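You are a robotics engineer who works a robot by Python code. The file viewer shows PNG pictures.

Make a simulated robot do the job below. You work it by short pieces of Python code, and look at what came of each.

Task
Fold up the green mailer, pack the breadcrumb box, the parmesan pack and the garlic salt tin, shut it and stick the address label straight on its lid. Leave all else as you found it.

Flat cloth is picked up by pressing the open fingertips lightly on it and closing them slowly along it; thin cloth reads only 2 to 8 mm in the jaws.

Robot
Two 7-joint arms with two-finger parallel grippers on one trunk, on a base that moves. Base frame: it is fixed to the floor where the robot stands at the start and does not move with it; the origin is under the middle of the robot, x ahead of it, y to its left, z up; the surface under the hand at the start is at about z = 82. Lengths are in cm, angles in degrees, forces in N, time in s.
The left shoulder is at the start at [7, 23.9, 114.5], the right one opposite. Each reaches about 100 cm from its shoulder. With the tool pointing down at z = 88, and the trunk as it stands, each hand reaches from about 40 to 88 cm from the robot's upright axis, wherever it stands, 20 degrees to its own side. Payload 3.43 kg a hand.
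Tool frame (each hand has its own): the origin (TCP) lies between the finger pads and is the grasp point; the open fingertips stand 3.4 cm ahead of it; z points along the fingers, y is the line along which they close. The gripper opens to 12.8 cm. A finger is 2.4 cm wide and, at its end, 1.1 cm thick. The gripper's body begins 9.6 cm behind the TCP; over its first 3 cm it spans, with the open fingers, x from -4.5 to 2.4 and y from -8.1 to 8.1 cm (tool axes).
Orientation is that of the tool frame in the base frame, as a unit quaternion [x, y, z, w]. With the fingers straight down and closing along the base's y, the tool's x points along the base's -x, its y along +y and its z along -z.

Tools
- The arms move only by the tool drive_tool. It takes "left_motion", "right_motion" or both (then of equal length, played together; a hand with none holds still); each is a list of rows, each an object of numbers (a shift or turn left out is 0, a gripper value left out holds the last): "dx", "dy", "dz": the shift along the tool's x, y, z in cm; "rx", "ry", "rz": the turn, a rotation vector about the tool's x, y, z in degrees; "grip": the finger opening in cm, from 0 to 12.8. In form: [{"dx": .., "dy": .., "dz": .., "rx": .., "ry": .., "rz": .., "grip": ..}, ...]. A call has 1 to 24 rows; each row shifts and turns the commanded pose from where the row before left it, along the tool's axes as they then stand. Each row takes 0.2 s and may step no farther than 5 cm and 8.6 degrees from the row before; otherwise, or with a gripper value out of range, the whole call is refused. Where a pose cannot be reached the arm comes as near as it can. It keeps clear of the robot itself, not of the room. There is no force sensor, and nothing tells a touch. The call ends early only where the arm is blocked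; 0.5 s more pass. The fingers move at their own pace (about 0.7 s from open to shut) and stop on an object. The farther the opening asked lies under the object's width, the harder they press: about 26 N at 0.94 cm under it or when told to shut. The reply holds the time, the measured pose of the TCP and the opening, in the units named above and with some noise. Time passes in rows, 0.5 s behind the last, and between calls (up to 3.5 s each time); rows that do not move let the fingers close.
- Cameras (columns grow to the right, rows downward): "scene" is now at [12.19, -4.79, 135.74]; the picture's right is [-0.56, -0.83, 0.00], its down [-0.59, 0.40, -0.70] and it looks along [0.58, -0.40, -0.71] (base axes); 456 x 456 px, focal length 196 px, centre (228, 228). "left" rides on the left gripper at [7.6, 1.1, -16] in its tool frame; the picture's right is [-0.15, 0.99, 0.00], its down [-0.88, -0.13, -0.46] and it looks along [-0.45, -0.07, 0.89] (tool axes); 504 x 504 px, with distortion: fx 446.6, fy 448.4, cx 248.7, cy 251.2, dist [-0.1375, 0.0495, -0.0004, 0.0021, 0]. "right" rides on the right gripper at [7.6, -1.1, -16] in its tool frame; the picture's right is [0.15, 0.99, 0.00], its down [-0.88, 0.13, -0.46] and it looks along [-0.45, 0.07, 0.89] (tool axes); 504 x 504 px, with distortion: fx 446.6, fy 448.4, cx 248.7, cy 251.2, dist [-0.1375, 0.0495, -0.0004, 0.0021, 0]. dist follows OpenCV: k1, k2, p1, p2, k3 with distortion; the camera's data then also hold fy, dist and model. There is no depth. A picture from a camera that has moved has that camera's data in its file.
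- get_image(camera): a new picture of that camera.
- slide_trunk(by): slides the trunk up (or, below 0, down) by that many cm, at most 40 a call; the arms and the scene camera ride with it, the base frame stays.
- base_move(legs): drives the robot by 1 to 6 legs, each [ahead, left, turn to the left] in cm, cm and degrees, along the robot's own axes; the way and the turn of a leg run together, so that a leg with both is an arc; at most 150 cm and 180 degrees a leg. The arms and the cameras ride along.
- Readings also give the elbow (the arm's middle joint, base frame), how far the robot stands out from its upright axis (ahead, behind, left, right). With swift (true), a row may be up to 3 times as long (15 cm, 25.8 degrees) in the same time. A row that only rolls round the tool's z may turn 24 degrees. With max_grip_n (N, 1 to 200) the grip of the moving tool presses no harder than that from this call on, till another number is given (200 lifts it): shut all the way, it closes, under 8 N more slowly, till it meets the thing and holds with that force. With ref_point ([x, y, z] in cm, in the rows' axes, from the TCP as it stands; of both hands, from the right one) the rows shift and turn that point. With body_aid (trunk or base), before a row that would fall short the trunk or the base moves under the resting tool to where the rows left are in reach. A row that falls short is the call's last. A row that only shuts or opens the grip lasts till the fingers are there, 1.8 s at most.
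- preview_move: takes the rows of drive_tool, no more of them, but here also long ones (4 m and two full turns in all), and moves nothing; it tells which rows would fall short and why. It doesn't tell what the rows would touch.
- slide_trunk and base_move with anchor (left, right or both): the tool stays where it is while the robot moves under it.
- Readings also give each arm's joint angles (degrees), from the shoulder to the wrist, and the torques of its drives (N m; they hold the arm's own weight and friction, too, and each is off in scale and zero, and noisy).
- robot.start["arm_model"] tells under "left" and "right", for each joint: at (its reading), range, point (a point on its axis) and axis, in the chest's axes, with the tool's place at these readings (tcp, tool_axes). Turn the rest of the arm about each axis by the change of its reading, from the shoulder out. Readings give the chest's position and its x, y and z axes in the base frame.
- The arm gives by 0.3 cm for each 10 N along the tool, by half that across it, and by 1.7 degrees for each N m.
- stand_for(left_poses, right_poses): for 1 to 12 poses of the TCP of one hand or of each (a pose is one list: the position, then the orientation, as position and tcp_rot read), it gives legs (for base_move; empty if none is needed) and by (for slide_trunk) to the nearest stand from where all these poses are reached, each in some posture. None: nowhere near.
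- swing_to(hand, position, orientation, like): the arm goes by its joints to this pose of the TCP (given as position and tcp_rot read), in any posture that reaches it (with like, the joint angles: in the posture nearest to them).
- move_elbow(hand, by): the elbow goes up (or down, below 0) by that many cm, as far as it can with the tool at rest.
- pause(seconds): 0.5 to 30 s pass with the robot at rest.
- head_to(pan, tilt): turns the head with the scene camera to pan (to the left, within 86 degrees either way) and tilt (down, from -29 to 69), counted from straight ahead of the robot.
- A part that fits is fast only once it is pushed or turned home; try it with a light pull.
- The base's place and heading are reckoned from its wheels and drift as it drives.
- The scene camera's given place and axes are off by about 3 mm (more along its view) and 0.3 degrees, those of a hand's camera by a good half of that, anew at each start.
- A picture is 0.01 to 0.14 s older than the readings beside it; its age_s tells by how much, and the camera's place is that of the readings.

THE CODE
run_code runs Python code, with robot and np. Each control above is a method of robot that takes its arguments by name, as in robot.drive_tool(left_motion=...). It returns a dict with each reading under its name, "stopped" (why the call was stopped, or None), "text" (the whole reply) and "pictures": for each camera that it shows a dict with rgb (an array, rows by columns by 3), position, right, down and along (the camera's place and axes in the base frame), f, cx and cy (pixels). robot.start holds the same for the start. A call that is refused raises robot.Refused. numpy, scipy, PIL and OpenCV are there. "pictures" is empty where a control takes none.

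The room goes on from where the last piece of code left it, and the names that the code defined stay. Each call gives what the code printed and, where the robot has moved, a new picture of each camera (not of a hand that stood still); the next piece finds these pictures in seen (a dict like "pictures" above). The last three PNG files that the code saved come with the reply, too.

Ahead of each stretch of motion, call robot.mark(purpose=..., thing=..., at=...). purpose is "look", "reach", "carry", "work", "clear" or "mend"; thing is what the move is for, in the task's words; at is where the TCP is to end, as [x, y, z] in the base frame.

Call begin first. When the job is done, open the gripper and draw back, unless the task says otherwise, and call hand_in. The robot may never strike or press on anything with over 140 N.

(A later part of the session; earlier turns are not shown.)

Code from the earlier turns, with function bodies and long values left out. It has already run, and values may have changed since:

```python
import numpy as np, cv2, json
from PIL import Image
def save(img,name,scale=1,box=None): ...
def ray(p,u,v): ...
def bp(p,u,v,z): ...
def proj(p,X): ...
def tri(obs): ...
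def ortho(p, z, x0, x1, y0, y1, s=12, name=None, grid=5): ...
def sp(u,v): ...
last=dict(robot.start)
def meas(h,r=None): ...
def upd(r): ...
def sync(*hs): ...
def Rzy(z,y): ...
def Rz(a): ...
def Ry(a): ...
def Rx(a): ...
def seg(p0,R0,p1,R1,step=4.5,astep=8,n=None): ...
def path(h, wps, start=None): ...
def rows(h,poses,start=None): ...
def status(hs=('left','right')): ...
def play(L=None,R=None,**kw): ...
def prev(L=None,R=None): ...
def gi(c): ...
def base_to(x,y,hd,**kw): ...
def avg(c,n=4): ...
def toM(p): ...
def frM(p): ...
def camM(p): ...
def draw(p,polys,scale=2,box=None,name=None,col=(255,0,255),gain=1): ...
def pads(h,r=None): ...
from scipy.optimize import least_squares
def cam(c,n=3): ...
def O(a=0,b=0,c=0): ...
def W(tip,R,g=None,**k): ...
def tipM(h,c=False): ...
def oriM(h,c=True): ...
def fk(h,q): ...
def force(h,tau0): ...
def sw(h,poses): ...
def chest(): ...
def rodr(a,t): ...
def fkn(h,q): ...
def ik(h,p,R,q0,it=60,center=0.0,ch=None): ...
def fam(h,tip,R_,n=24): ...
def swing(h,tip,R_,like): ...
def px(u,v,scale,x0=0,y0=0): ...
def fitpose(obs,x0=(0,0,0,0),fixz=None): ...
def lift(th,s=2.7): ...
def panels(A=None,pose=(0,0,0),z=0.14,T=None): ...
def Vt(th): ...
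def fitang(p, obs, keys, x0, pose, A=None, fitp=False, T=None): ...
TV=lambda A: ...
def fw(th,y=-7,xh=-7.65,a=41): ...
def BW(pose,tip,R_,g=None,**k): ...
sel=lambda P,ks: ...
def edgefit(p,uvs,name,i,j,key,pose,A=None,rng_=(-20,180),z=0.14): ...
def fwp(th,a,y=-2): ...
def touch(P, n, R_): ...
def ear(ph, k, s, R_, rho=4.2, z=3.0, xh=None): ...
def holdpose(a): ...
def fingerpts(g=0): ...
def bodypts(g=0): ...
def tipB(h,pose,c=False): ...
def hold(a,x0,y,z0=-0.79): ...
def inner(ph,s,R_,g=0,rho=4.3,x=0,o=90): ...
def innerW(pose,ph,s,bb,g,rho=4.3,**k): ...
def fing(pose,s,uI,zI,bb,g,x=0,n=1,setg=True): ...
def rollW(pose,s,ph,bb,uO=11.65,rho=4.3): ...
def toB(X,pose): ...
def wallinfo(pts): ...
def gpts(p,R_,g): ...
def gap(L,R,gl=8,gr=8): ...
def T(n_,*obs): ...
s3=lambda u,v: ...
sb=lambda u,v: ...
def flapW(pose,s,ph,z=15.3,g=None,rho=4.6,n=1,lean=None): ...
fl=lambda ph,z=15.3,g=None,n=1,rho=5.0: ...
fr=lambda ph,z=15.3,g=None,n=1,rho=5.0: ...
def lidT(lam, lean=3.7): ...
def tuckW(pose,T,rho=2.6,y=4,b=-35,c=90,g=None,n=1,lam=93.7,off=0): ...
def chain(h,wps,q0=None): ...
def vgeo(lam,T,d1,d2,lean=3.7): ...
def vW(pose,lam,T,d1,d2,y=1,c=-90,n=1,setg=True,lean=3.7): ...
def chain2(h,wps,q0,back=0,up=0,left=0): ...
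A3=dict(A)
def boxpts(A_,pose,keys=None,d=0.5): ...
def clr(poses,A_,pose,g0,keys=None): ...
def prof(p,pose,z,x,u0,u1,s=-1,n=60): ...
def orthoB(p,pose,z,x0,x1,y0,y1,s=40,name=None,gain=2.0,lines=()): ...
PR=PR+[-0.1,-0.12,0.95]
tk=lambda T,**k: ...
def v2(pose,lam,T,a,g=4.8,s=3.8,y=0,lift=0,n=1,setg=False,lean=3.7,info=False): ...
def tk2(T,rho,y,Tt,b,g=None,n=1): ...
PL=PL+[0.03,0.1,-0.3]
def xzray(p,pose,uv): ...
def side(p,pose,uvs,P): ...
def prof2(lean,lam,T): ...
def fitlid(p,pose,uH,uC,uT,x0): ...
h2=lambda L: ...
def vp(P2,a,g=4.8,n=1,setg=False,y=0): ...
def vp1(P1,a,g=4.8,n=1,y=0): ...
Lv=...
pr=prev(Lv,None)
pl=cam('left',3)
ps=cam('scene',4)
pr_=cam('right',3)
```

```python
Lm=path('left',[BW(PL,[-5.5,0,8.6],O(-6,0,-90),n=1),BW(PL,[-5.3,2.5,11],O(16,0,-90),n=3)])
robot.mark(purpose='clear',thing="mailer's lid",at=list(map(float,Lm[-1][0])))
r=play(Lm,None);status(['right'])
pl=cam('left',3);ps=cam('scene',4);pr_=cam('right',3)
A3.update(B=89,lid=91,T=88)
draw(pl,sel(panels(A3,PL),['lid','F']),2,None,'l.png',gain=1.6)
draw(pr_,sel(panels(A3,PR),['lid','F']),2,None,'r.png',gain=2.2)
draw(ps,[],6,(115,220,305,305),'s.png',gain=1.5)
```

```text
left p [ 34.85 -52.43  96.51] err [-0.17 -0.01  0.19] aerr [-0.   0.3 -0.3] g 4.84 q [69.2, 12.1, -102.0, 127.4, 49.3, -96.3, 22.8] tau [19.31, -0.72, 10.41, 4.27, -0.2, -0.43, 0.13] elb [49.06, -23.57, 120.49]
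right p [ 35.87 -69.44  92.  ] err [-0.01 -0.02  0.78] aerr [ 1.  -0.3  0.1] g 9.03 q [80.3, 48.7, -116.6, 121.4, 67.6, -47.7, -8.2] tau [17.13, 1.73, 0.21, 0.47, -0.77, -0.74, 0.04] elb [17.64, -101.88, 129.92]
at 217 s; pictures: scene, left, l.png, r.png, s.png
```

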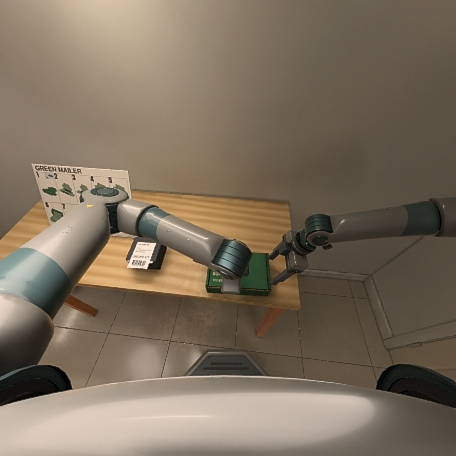

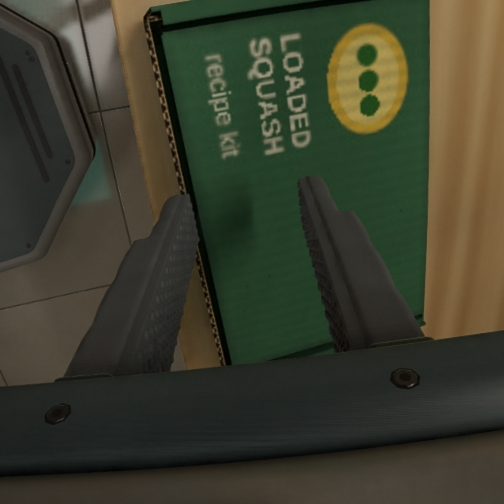

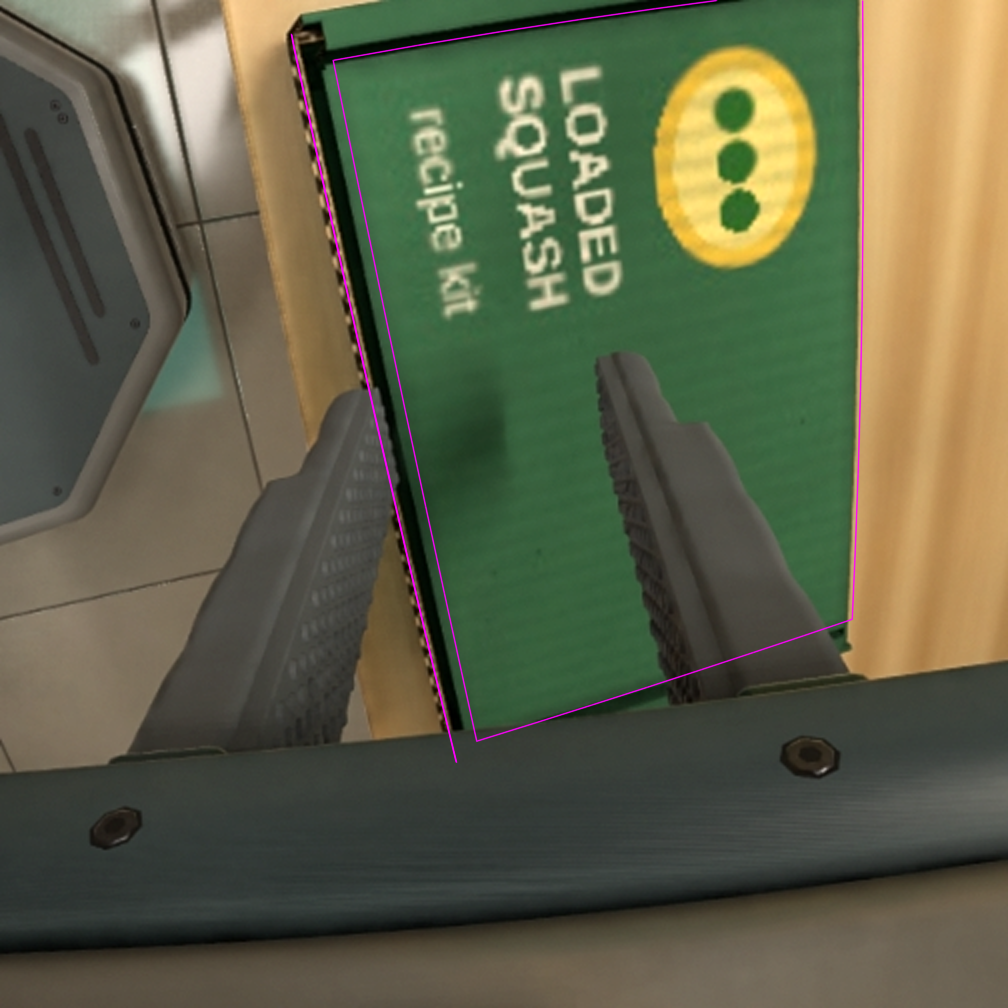

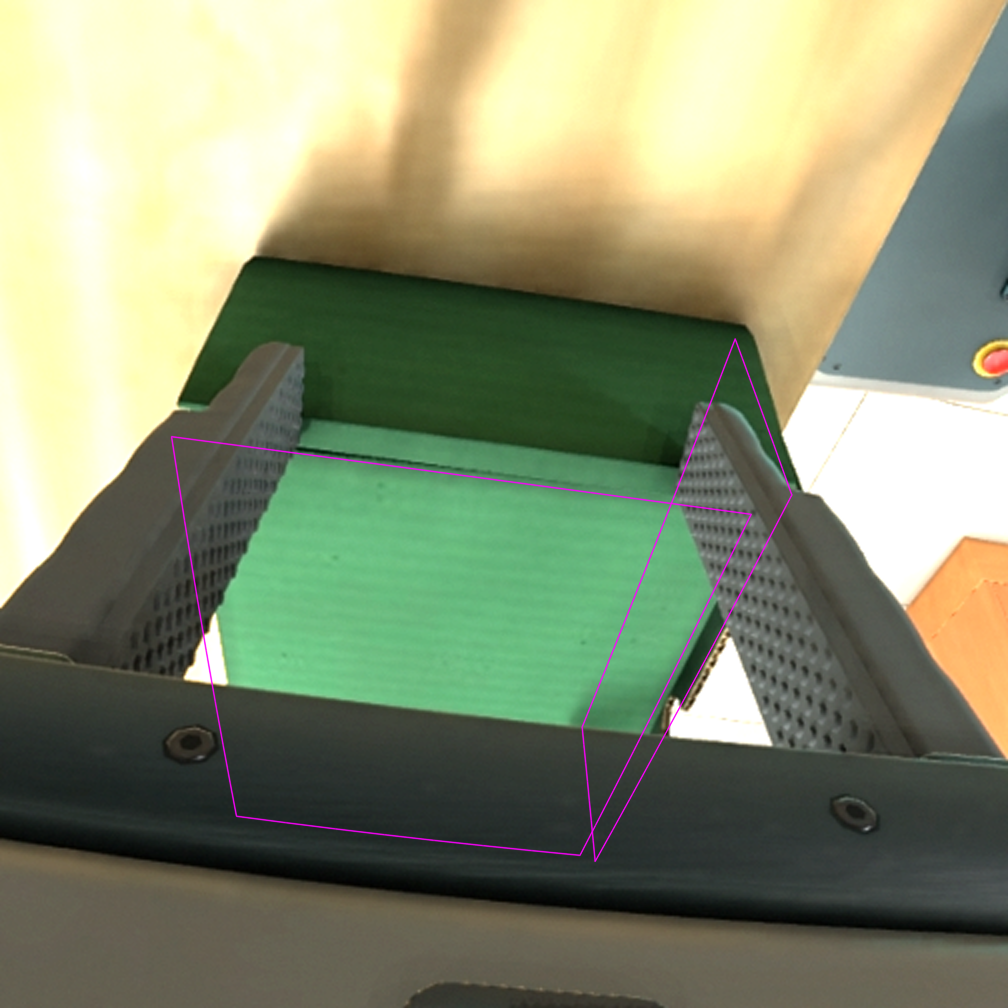

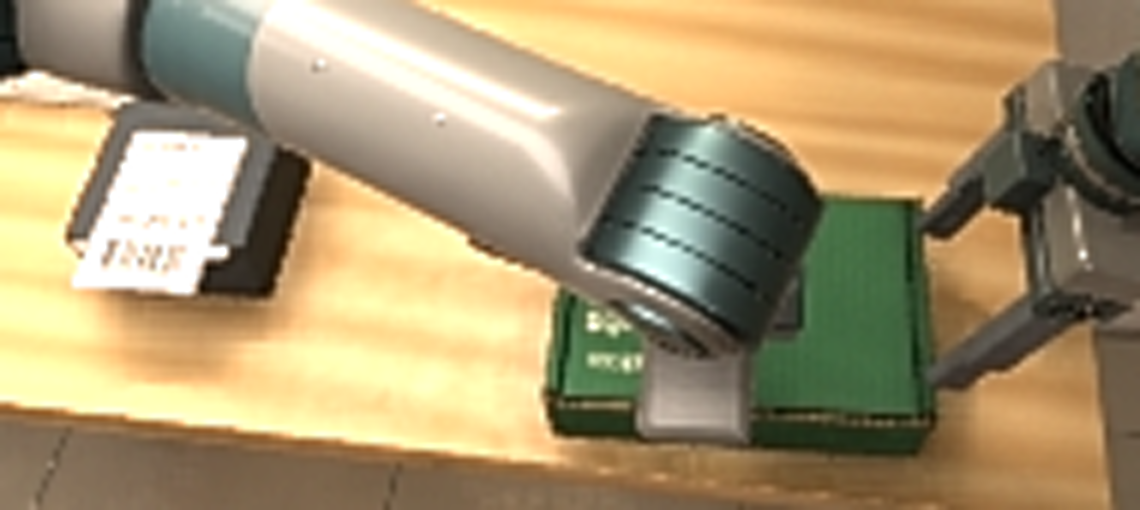

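```python
LB=np.array([-2.03,33.27,-4.6])
Lm=path('left',[W([-5.5,1,12],Rz(-4)*O(42,0,-90),3.0,n=4),W([-4.5,14,11.5],Rz(-4.3)*O(66,0,-90),n=4),W([-5.5,25,10.5],Rz(-4.6)*O(72,0,-90),n=3),BW(LB,[-4,0,9.5],O(72,0,-90),n=3)])
Rm=path('right',[BW(PR,[0,-12.2,7.6],O(0,17,90),n=2),BW(PR,[0.5,-12.5,11],O(0,15,76),4.2,n=2),BW(PR,[3.5,-4,15],O(0,4,0),n=10)])
print(len(Lm),len(Rm),sw('left',Lm),sw('right',Rm),gap(Lm,Rm,4.8,9),clr(Lm,A3,PL,4.8))
print(chain2('left',[dict(p=p,R=R_) for p,R_,g in Lm]+[BW(LB,[-2,0,7.2],O(88,0,-90)),BW(LB,[1.7,0,7.2],O(88,0,-90)),BW(LB,[1,0,12],O(88,0,-90)),W([-4,15,11],O(88,0,-90)),BW(PL,[-4,-3.2,9],O(84,0,-90)),BW(PL,[-9,-3.2,8.5],O(84,0,-90))],last['left_joint angles']))
pr=prev(Lm,Rm)
Lx=path('left',[BW(LB,[-2,0,7.2],O(88,0,-90)),BW(LB,[1.7,0,7.2],O(88,0,-90)),BW(LB,[1,0,12],O(88,0,-90)),W([-4,15,11],O(88,0,-90)),BW(PL,[-4,-3.2,9],O(84,0,-90)),BW(PL,[-9,-3.2,8.5],O(84,0,-90))],start=Lm[-1][:2])
pr2=prev(Lm+Lx,Rm)
```

```text
14 14 [39. 38. 37. 36. 35. 34. 34. 35. 35. 36. 37. 38. 39. 40.] [44. 44. 43. 43. 42. 42. 43. 43. 43. 44. 44. 45. 46. 46.] [11.3 11.9 11.7 11.8 14.  16.6 19.6 22.2 24.7 27.4 30.3 32.5 34.8 37.2] [ 3.3  3.3  3.4  3.5  3.2  2.8  3.7  6.3  9.7 13.2 16.8 19.6 22.4 25.3]
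('13(j4) 11(j4) 9(j4) 5(j6) 0(j6) 2(j6) 5(j4) 7(j4) 7(j4) 8(j4) 10(j4) 11(j4) 13(j4) 14(j4) 32(j4) 33(j4) 24(j4) 24(j4) 29(j2) 30(j2)', array([-10.59062318,   7.80547258, -71.80079889, 104.90461377,
       -89.43636793, -68.32668398,  -6.9859339 ]))
every row is in reach
every row is in reach
at 217 s; pictures: scene
```

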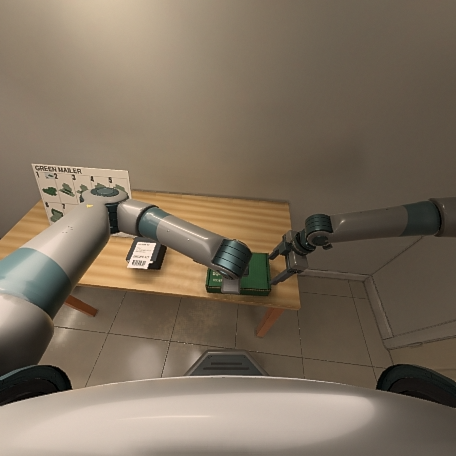

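```python
robot.mark(purpose='reach',thing="address label",at=list(map(float,Lm[-1][0])))
r=play(Lm,Rm)
pl=cam('left',3);ps=cam('scene',4);pr_=cam('right',3)
LC=np.array([[-2.32,29.45,7.15],[-1.73,37.08,7.15],[9.77,36.21,7.15],[9.12,28.52,7.15],[-2.32,29.45,7.15]])
draw(pl,[LC],2,None,'l.png',gain=1.0)
draw(pr_,sel(panels(A3,PR),['lid','F']),2,None,'r.png',gain=1.6)
draw(ps,[],5,(20,150,305,305),'s.png',gain=1.2)
```

```text
left p [ 42.65 -17.7   92.61] err [-0.33 -0.08  0.01] aerr [ 0.1  0.2 -0.1] g 3.03 q [41.5, 66.7, -123.2, 129.5, -61.8, -81.7, 31.6] tau [6.6, 13.29, 4.57, 6.16, -0.67, -0.7, 0.01] elb [30.11, 15.15, 120.73]
right p [ 41.88 -62.08 100.67] err [-0.15  0.07  0.23] aerr [-0.1 -0.   0.3] g 4.12 q [83.8, 31.8, -102.9, 117.8, 77.2, -74.3, 91.3] tau [30.69, 0.86, 8.33, 1.23, -0.41, 0.39, 0.21] elb [28.21, -94.06, 131.83]
at 222 s; pictures: scene, right, left, l.png, r.png, s.png
```

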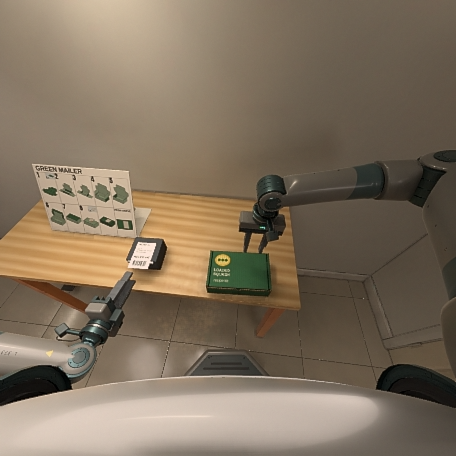

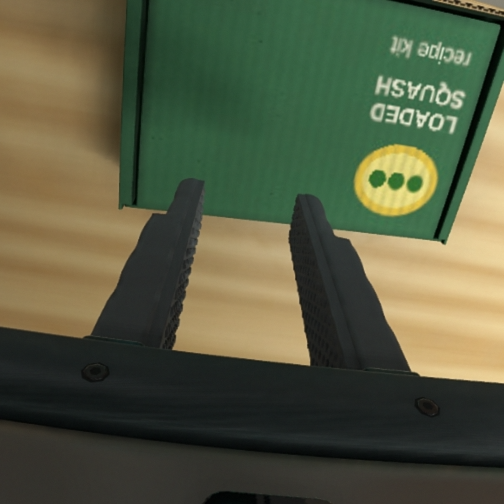

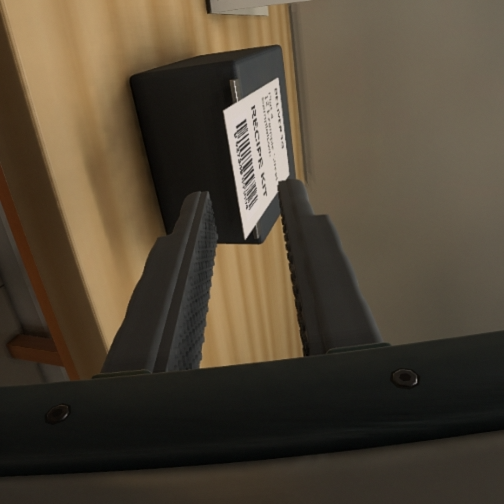

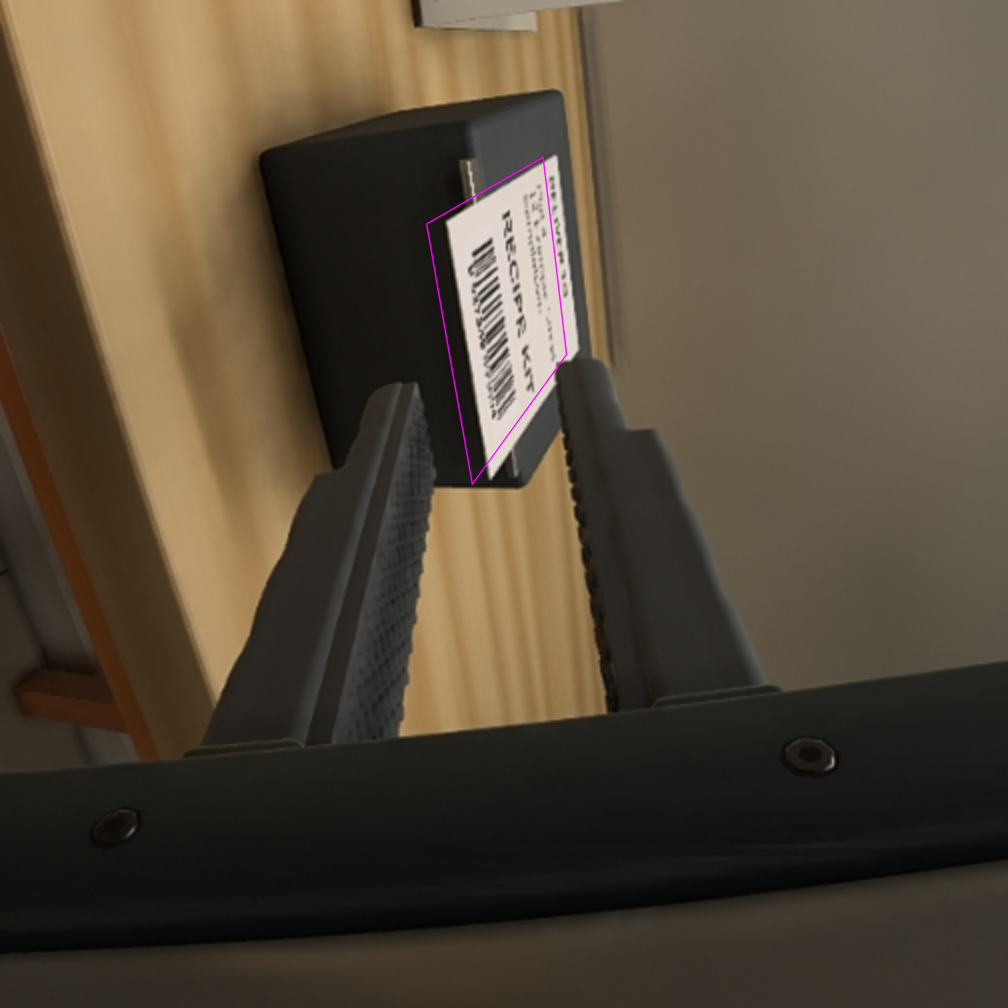

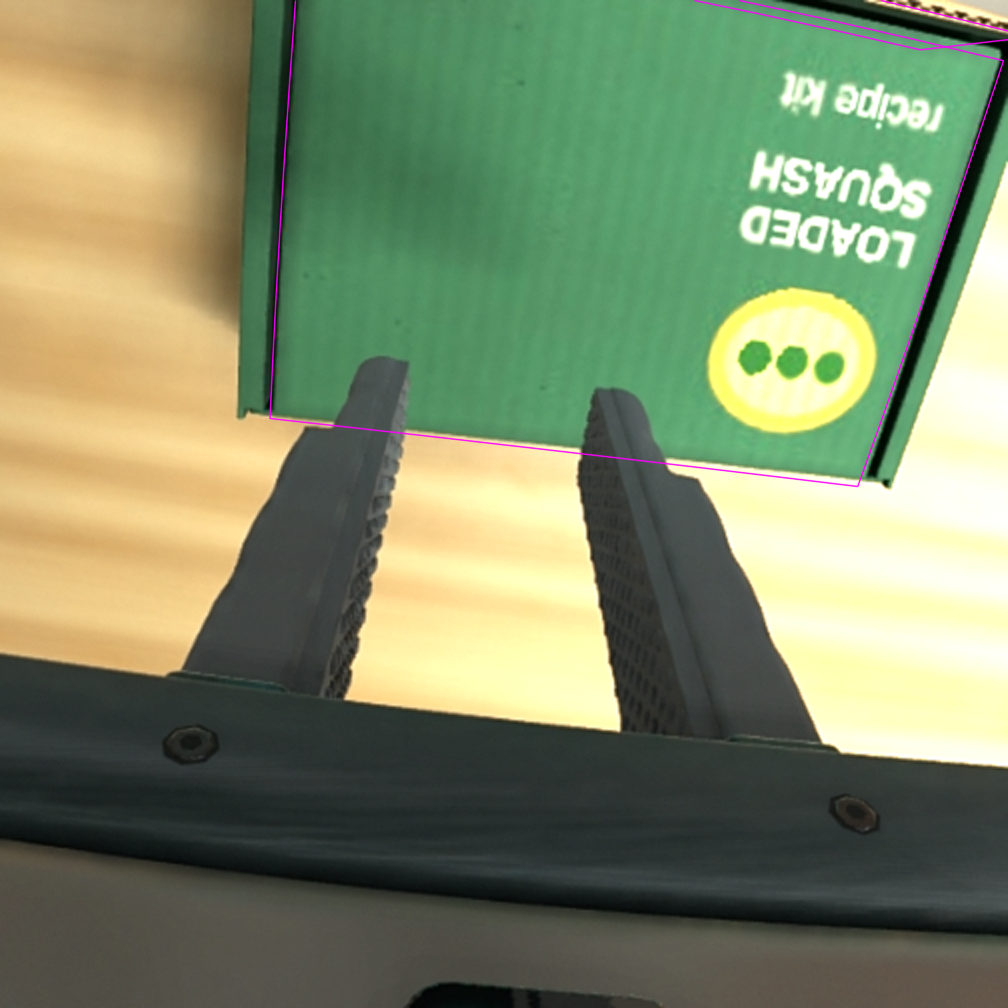

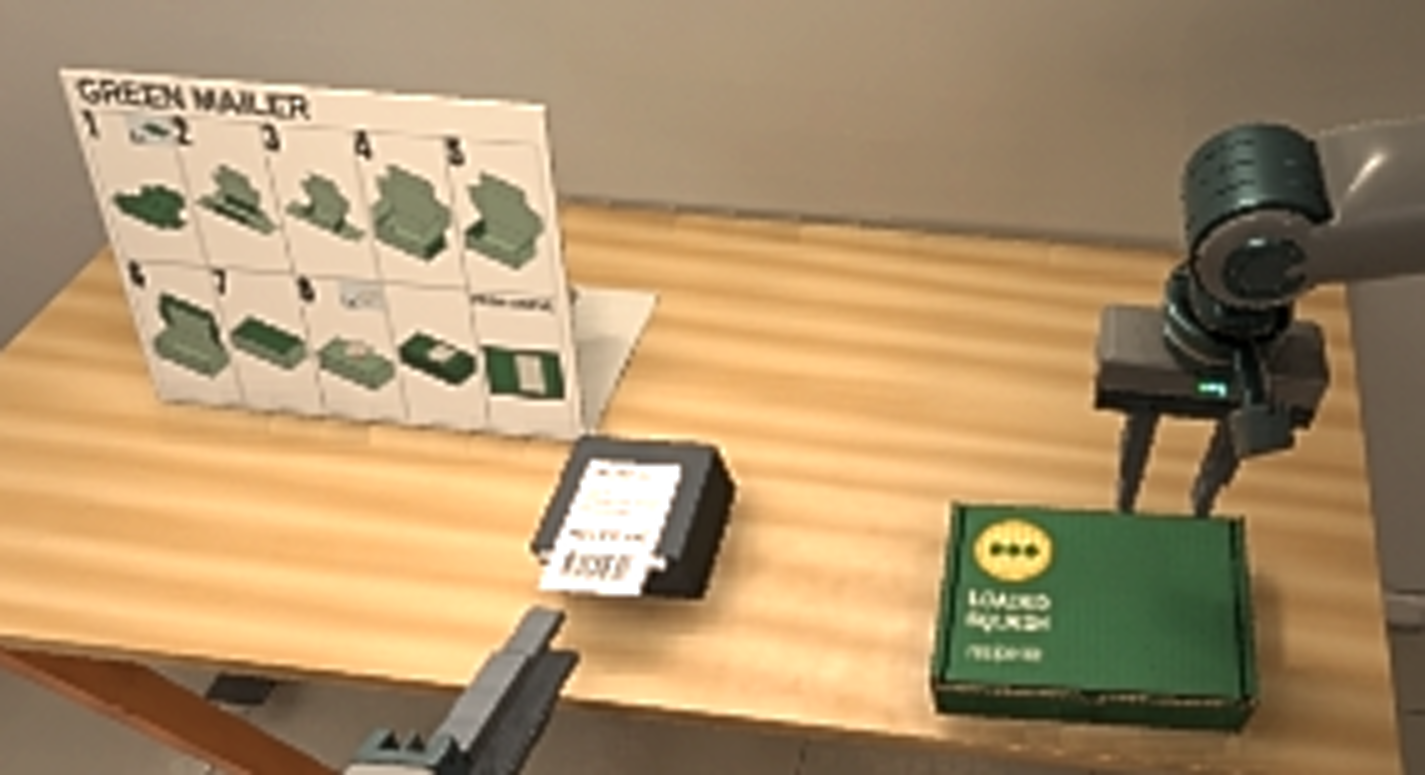

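```python
ps=cam('scene',12)
im=ps['rgb']
src=np.float32([px(62,70,5,20,150),px(543,105,5,20,150),px(581,437,5,20,150),px(161,399,5,20,150)])
Hm=cv2.getPerspectiveTransform(src,np.float32([[0,0],[1500,0],[1500,1100],[0,1100]]))
w=cv2.warpPerspective(im,Hm,(1500,1100),flags=cv2.INTER_CUBIC);Image.fromarray(w[560:1100,560:1500]).save('s.png')
draw(pl,[],6,(205,65,305,250),'l.png',gain=1.0)
draw(ps,[],16,(122,232,172,274),'s2.png',gain=0.9)
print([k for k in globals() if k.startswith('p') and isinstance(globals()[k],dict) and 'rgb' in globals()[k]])
```

```text
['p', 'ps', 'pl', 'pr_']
at 222 s; pictures: s.png, l.png, s2.png
```

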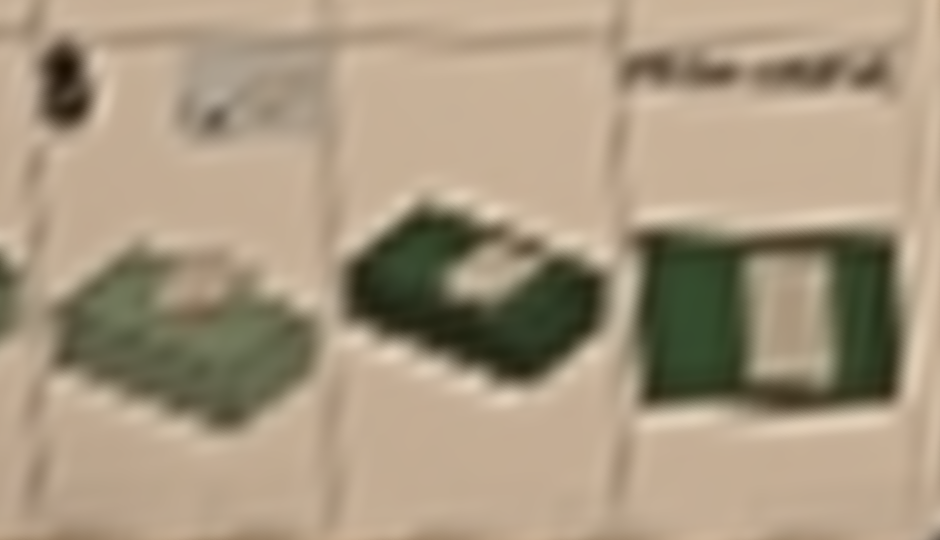

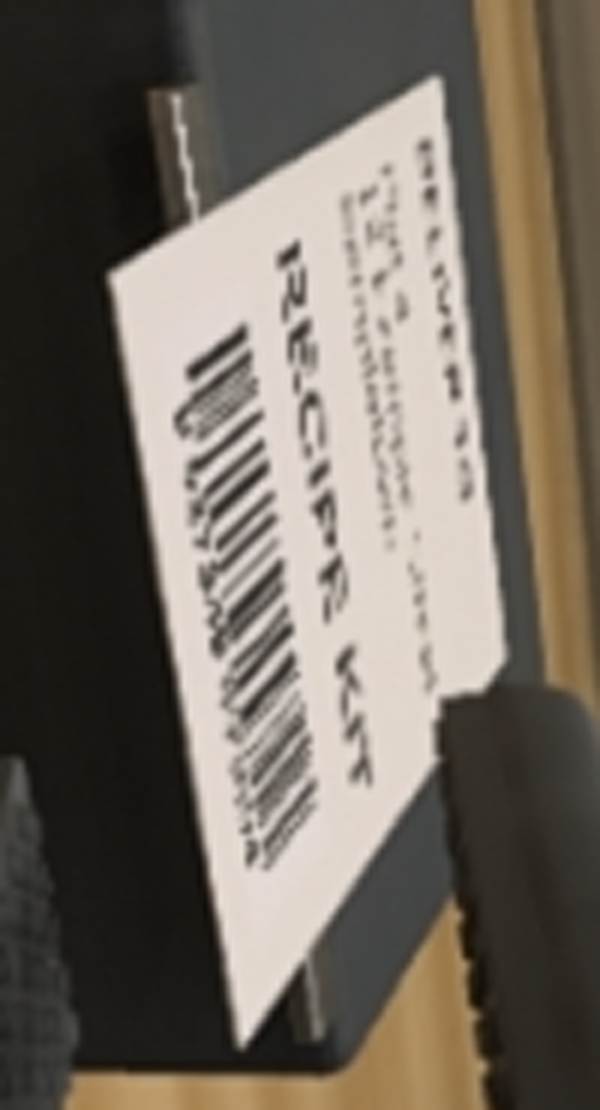

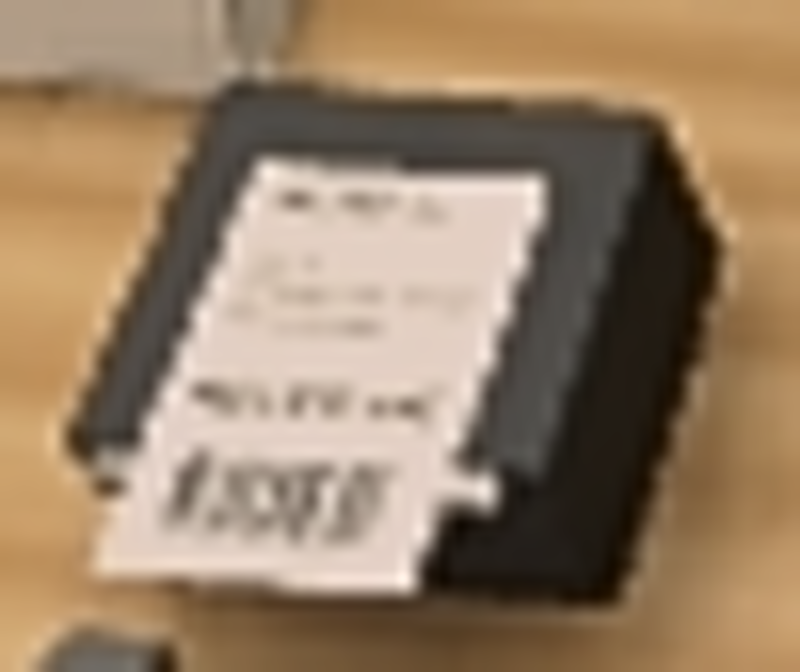

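```python
uL=[px(u,v,6,205,65) for u,v in[(241,1053),(107,272),(441,74),(508,665)]]
uS=[px(u,v,16,122,232) for u,v in[(415,598),(88,575),(258,155),(548,175)]]
for a,b in zip(uL,uS): print(tri([(pl,*a),(ps,*b)]))
def lab(x,w=7.65,l=11.5): return (Rz(x[3])*Ry(x[4] if len(x)>4 else 0)*Rx(x[5] if len(x)>5 else 0)).apply([[0,-w/2,0],[0,w/2,0],[l,w/2,0],[l,-w/2,0]])+x[:3]
for n in(4,6):
    s=least_squares(lambda x:(proj(pl,lab(x))-uL).ravel(),[-2,33,7.2,-4.6,0,0][:n]);print(s.x.round(2),s.fun.round(1))
s=least_squares(lambda x:(proj(pl,lab(x[:4],7.6,x[4]))-uL).ravel(),[-2,33,7.2,-4.6,11.4]);print(s.x.round(2),s.fun.round(1))
print('dispenser foot',bp(pl,*px(262,157,2,0,0),0.3), 'bar',bp(pl,*px(148,92,6,205,65),7.4),bp(pl,*px(176,92,6,205,65),7.6),bp(pl,*px(300,1040,6,205,65),7.4))
```

```text
(array([-2.90387124, 29.9697178 ,  8.0359059 ]), [0.05, 0.05])
(array([-2.51031575, 37.48165468,  8.20239061]), [0.22, 0.22])
(array([ 9.19141362, 36.67704116,  8.13258426]), [0.4, 0.4])
(array([ 8.54497083, 29.18428533,  8.13054966]), [0.37, 0.37])
[-1.9  33.27  7.67 -4.35] [-0.3  0.3  0.3 -0.2 -0.1  0.3  0.  -0.4]
[-1.890e+00  3.327e+01  7.660e+00 -4.370e+00 -1.000e-02 -1.400e-01] [-0.1  0.2  0.1 -0.2 -0.1  0.3  0.2 -0.4]
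[-2.05 33.34  7.74 -4.29 11.36] [-0.2  0.3  0.3 -0.2 -0.2  0.2 -0.1 -0.3]
dispenser foot [ 2.05059098 38.80001106  0.3       ] bar [ 0.74707402 38.12304827  7.4       ] [ 0.9400432  38.05610685  7.6       ] [ 0.09640166 28.23624534  7.4       ]
at 222 s; pictures: none, as the robot has not moved
```

```python
LB=np.array([-1.95,33.3,-4.33]);LZ=7.7
Lm=path('left',[BW(LB,[-1.0,0,LZ],O(90,0,-90),2.2,n=3)])
robot.mark(purpose='reach',thing="address label",at=list(map(float,Lm[-1][0])))
r=play(Lm,None);print(tipB('left',LB))
pl0=pl;pl=cam('left',3)
LC=lab(np.array([LB[0],LB[1],LZ,LB[2]]));LC=np.r_[LC,LC[:1]]
draw(pl,[LC],2,None,'l.png',gain=1.0)
draw(pl,[LC],5,(190,60,310,280),'l2.png',gain=1.5)
```

```text
left p [ 45.54 -18.61  89.91] err [-0.19 -0.04  0.16] aerr [-0.1  0.2 -0.2] g 2.23 q [35.8, 56.8, -120.5, 110.8, -75.3, -92.7, 41.8] tau [8.78, 13.65, 4.38, 5.04, -0.74, -0.87, 0.08] elb [31.48, 10.38, 114.76]
[-1.17221268 -0.11123892  7.85166332]
at 223 s; pictures: scene, left, l.png, l2.png
```

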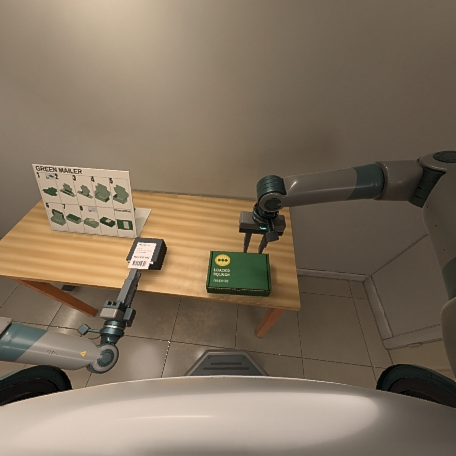

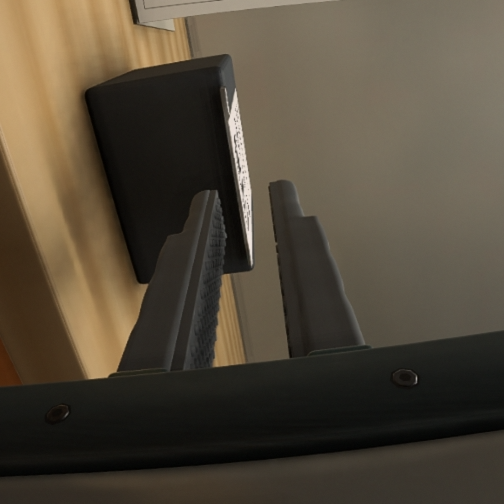

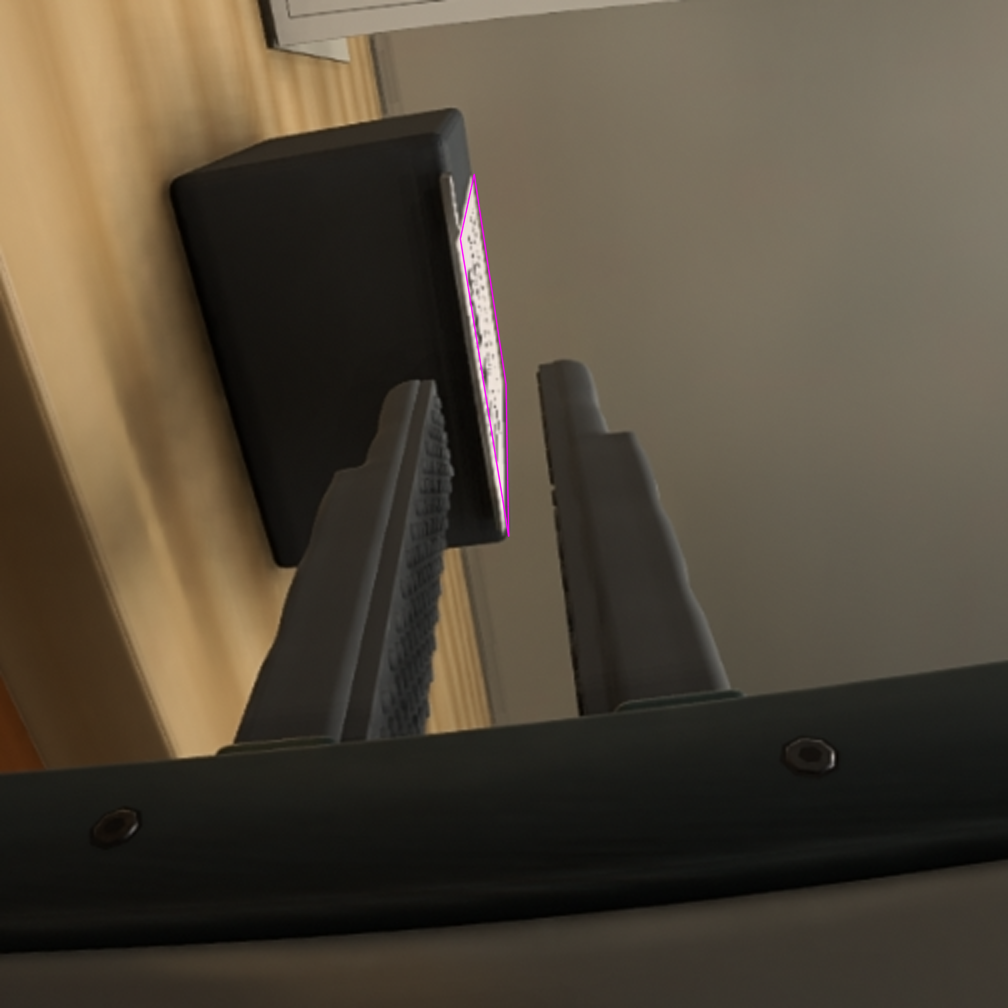

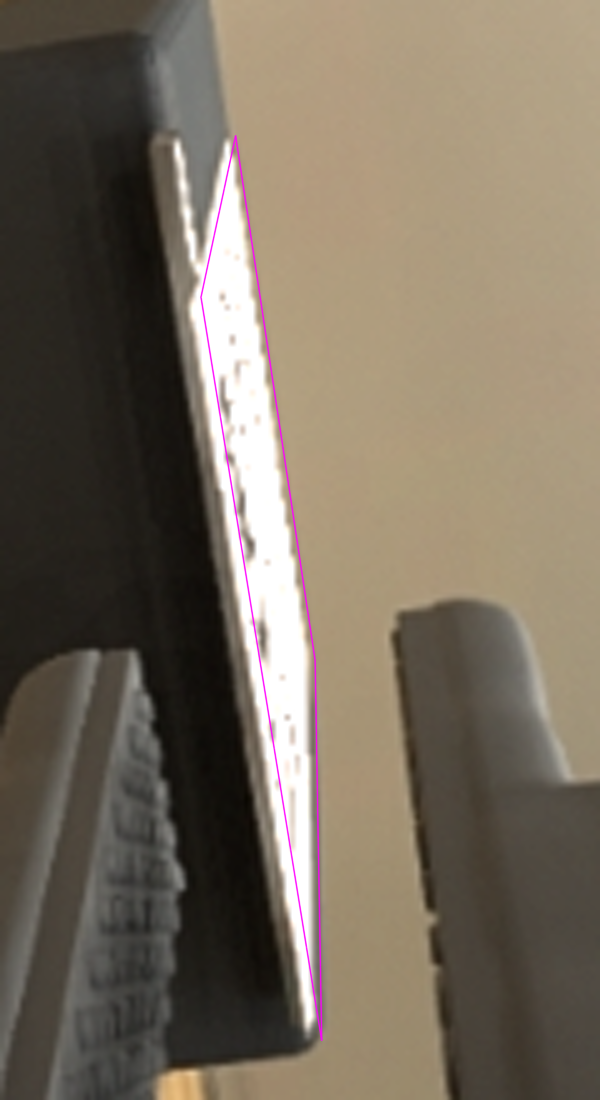

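```python
Lm=path('left',[BW(LB,[0.8,0.1,7.56],O(90,0,-90),1.6,n=1),BW(LB,[1.9,0.1,7.56],O(90,0,-90),n=1),dict(n=1),dict(g=0,n=1)])
robot.mark(purpose='reach',thing="address label",at=list(map(float,Lm[-1][0])))
r=play(Lm,None);print(tipB('left',LB))
pl1=cam('left',3);grip_pose=meas('left')
if not r['stopped']:
    Lm=path('left',[BW(LB,[1.7,0.1,8.8],O(86,0,-90),n=3)])
    robot.mark(purpose='carry',thing="address label",at=list(map(float,Lm[-1][0])))
    r=play(Lm,None);print(tipB('left',LB))
pl=cam('left',3);ps=cam('scene',6)
Image.fromarray(np.concatenate([draw(p_,[LC],3,(70,30,330,330),gain=1.3) for p_ in(pl1,pl)],1)).save('l.png')
draw(ps,[],12,(112,227,182,287),'s2.png',gain=0.9)
```

```text
left p [ 48.35 -19.4   89.69] err [-0.16  0.03  0.08] aerr [-0.1  0.3 -0.3] g 0.02 q [38.7, 56.0, -120.2, 109.4, -72.5, -90.3, 42.9] tau [10.33, 12.57, 5.13, 4.79, -0.73, -0.89, 0.14] elb [32.85, 9.89, 115.1]
[1.74130343 0.05894961 7.62497463]
left p [ 48.21 -19.35  91.01] err [-0.12  0.02 -0.08] aerr [-0.   0.3 -0.1] g 0.02 q [40.5, 58.9, -120.3, 115.0, -69.5, -87.2, 39.8] tau [10.09, 12.87, 5.37, 5.66, -0.64, -0.78, 0.09] elb [32.45, 11.28, 116.96]
[1.58326548 0.07609972 8.70637121]
at 226 s; pictures: scene, left, l.png, s2.png
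```

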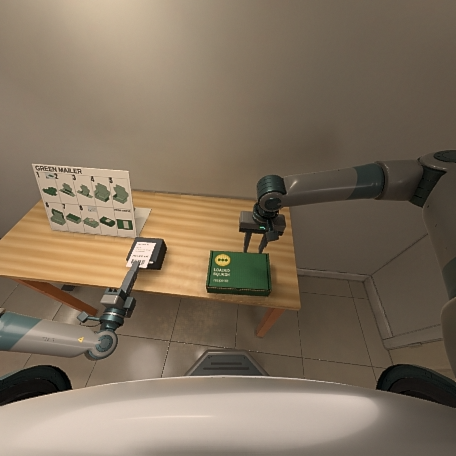

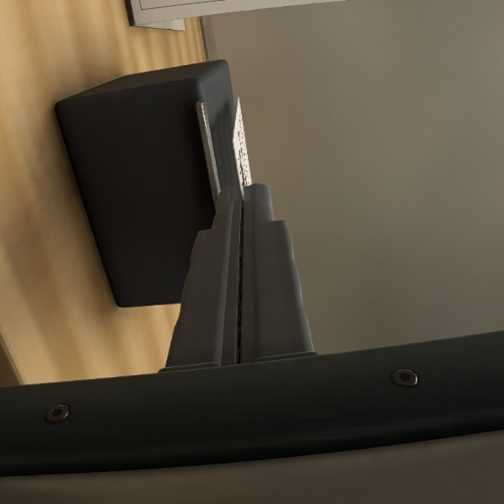

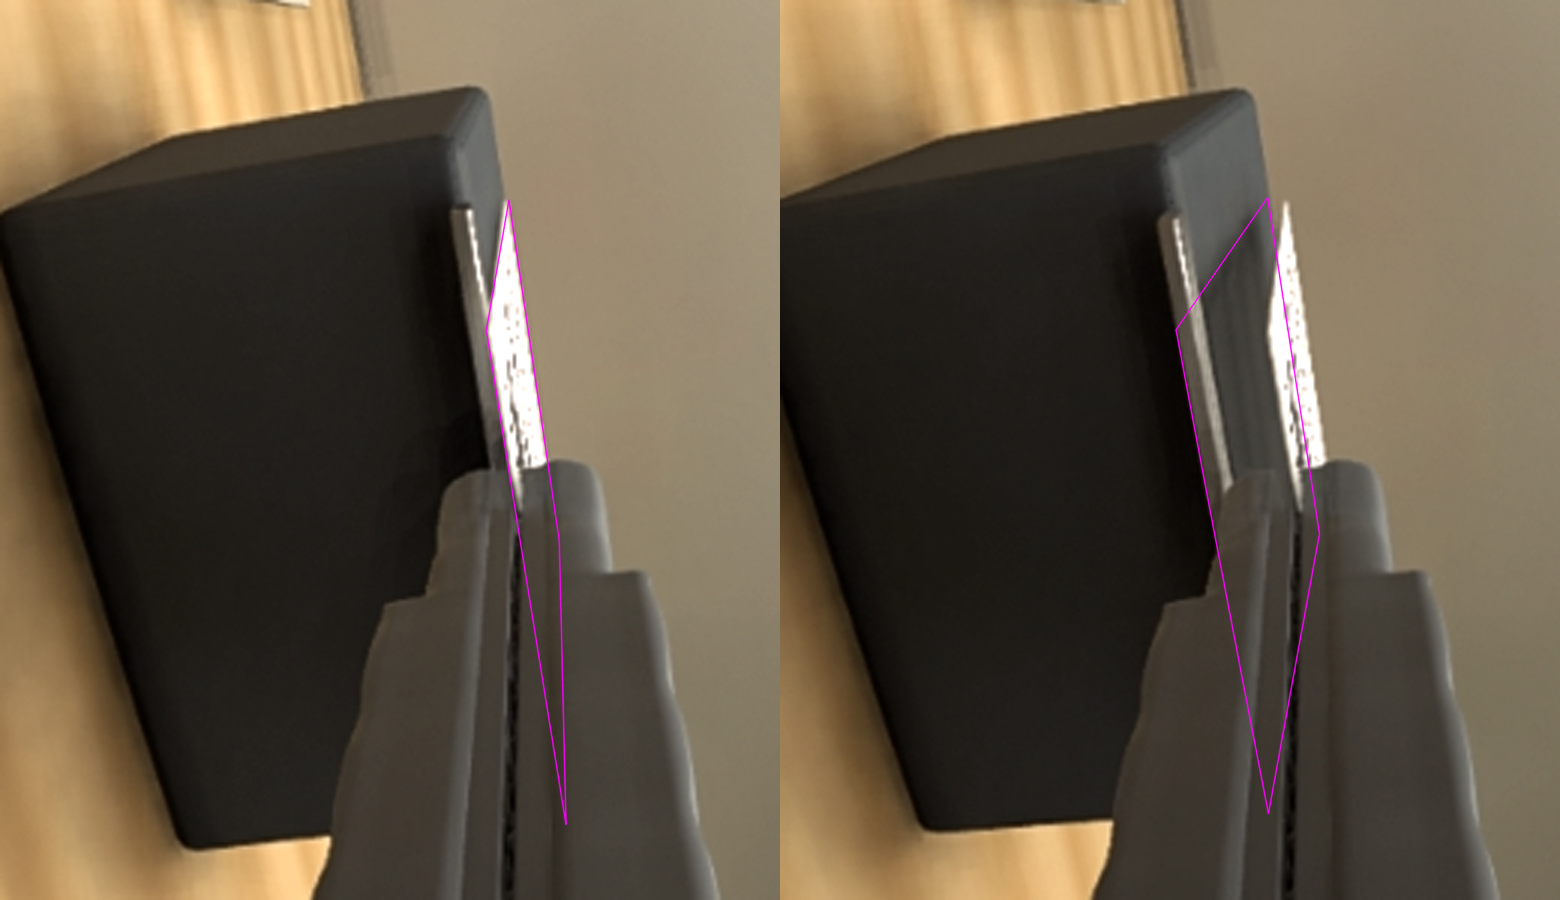

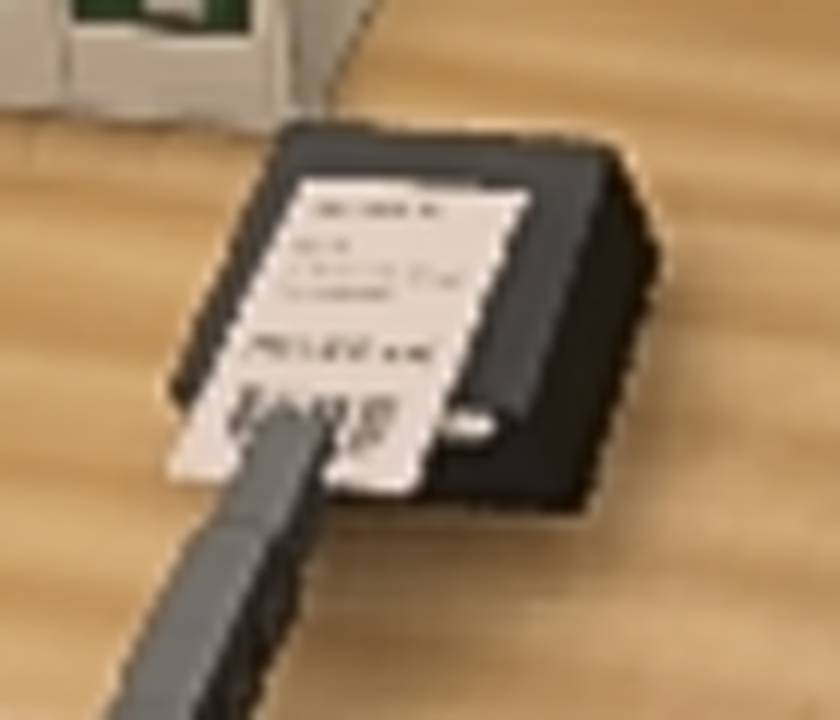

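```python
gp,gR=grip_pose
LCw=np.array([frM(x) for x in lab(np.array([LB[0],LB[1],7.62,LB[2]]))]);LCt=gR.inv().apply(LCw-gp);print(LCt.round(2))
def labnow():
    p,R_=meas('left');X=np.array([toM(x) for x in p+R_.apply(LCt)]);return np.r_[X,X[:1]]
Lm=path('left',[BW(LB,[0.8,-2,10.6],O(85,0,-90),n=2),W([-3,14,11.2],Rz(-4)*O(84,0,-90),n=4),BW(PL,[-3.8,1.5,10.6],O(82.5,0,-90),n=4),BW(PL,[-3.7,-2.0,10.0],O(82,0,-90),n=2)])
Rm=path('right',[BW(PR,[4.8,-2.0,13],O(0,0,0),4.6,n=8)])
print(gap(Lm,Rm,0,4.6),sw('left',Lm))
pr=prev(Lm,Rm)
if 'every row' in pr['text']:
    robot.mark(purpose='carry',thing="address label",at=list(map(float,Lm[-1][0])))
    r=play(Lm,Rm)
pl=cam('left',3);ps=cam('scene',6);pr_=cam('right',3)
LN_=labnow();print(np.array([toB(x,PL) for x in LN_[:4]]).round(2))
P_=panels(A3,PL);lidtop=P_['lid']+[0,0,0.14]
draw(pl,[LN_,lidtop,P_['F']],2,None,'l.png',gain=1.3)
draw(pr_,[LN_,panels(A3,PR)['lid']+[0,0,0.14]],2,None,'r.png',gain=1.2)
draw(ps,[],7,(185,220,305,305),'s.png',gain=1.2)
```

```text
[[-3.89 -0.03  1.68]
 [ 3.76  0.    1.64]
 [ 3.82  0.05 13.14]
 [-3.83  0.02 13.18]]
[36.1 34.7 30.8 27.1 22.9 18.8 15.1 12.  10.2  9.8 10.1 10.1] [46. 45. 44. 43. 43. 43. 44. 45. 47. 49. 50. 51.]
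every row is in reach
left p [ 32.53 -56.42  92.52] err [-0.27 -0.   -0.  ] aerr [-0.1  0.1 -0.3] g 0.02 q [19.5, 10.9, -98.7, 108.8, -64.8, -97.2, -3.7] tau [8.29, -3.57, 5.93, 8.22, -0.91, -0.2, 0.12] elb [23.83, -17.83, 96.18]
right p [ 43.8  -60.68  98.61] err [-0.17 -0.24  0.16] aerr [0.5 0.  0.2] g 4.54 q [82.8, 25.9, -103.9, 111.6, 77.4, -76.4, 91.2] tau [32.39, -0.23, 8.52, 0.98, -0.28, 0.32, 0.27] elb [30.87, -90.66, 130.86]
[[-5.68 -5.99 10.22]
 [-5.69  1.66 10.23]
 [ 5.71  1.67  8.67]
 [ 5.71 -5.98  8.65]]
at 230 s; pictures: scene, right, left, l.png, r.png, s.png
```

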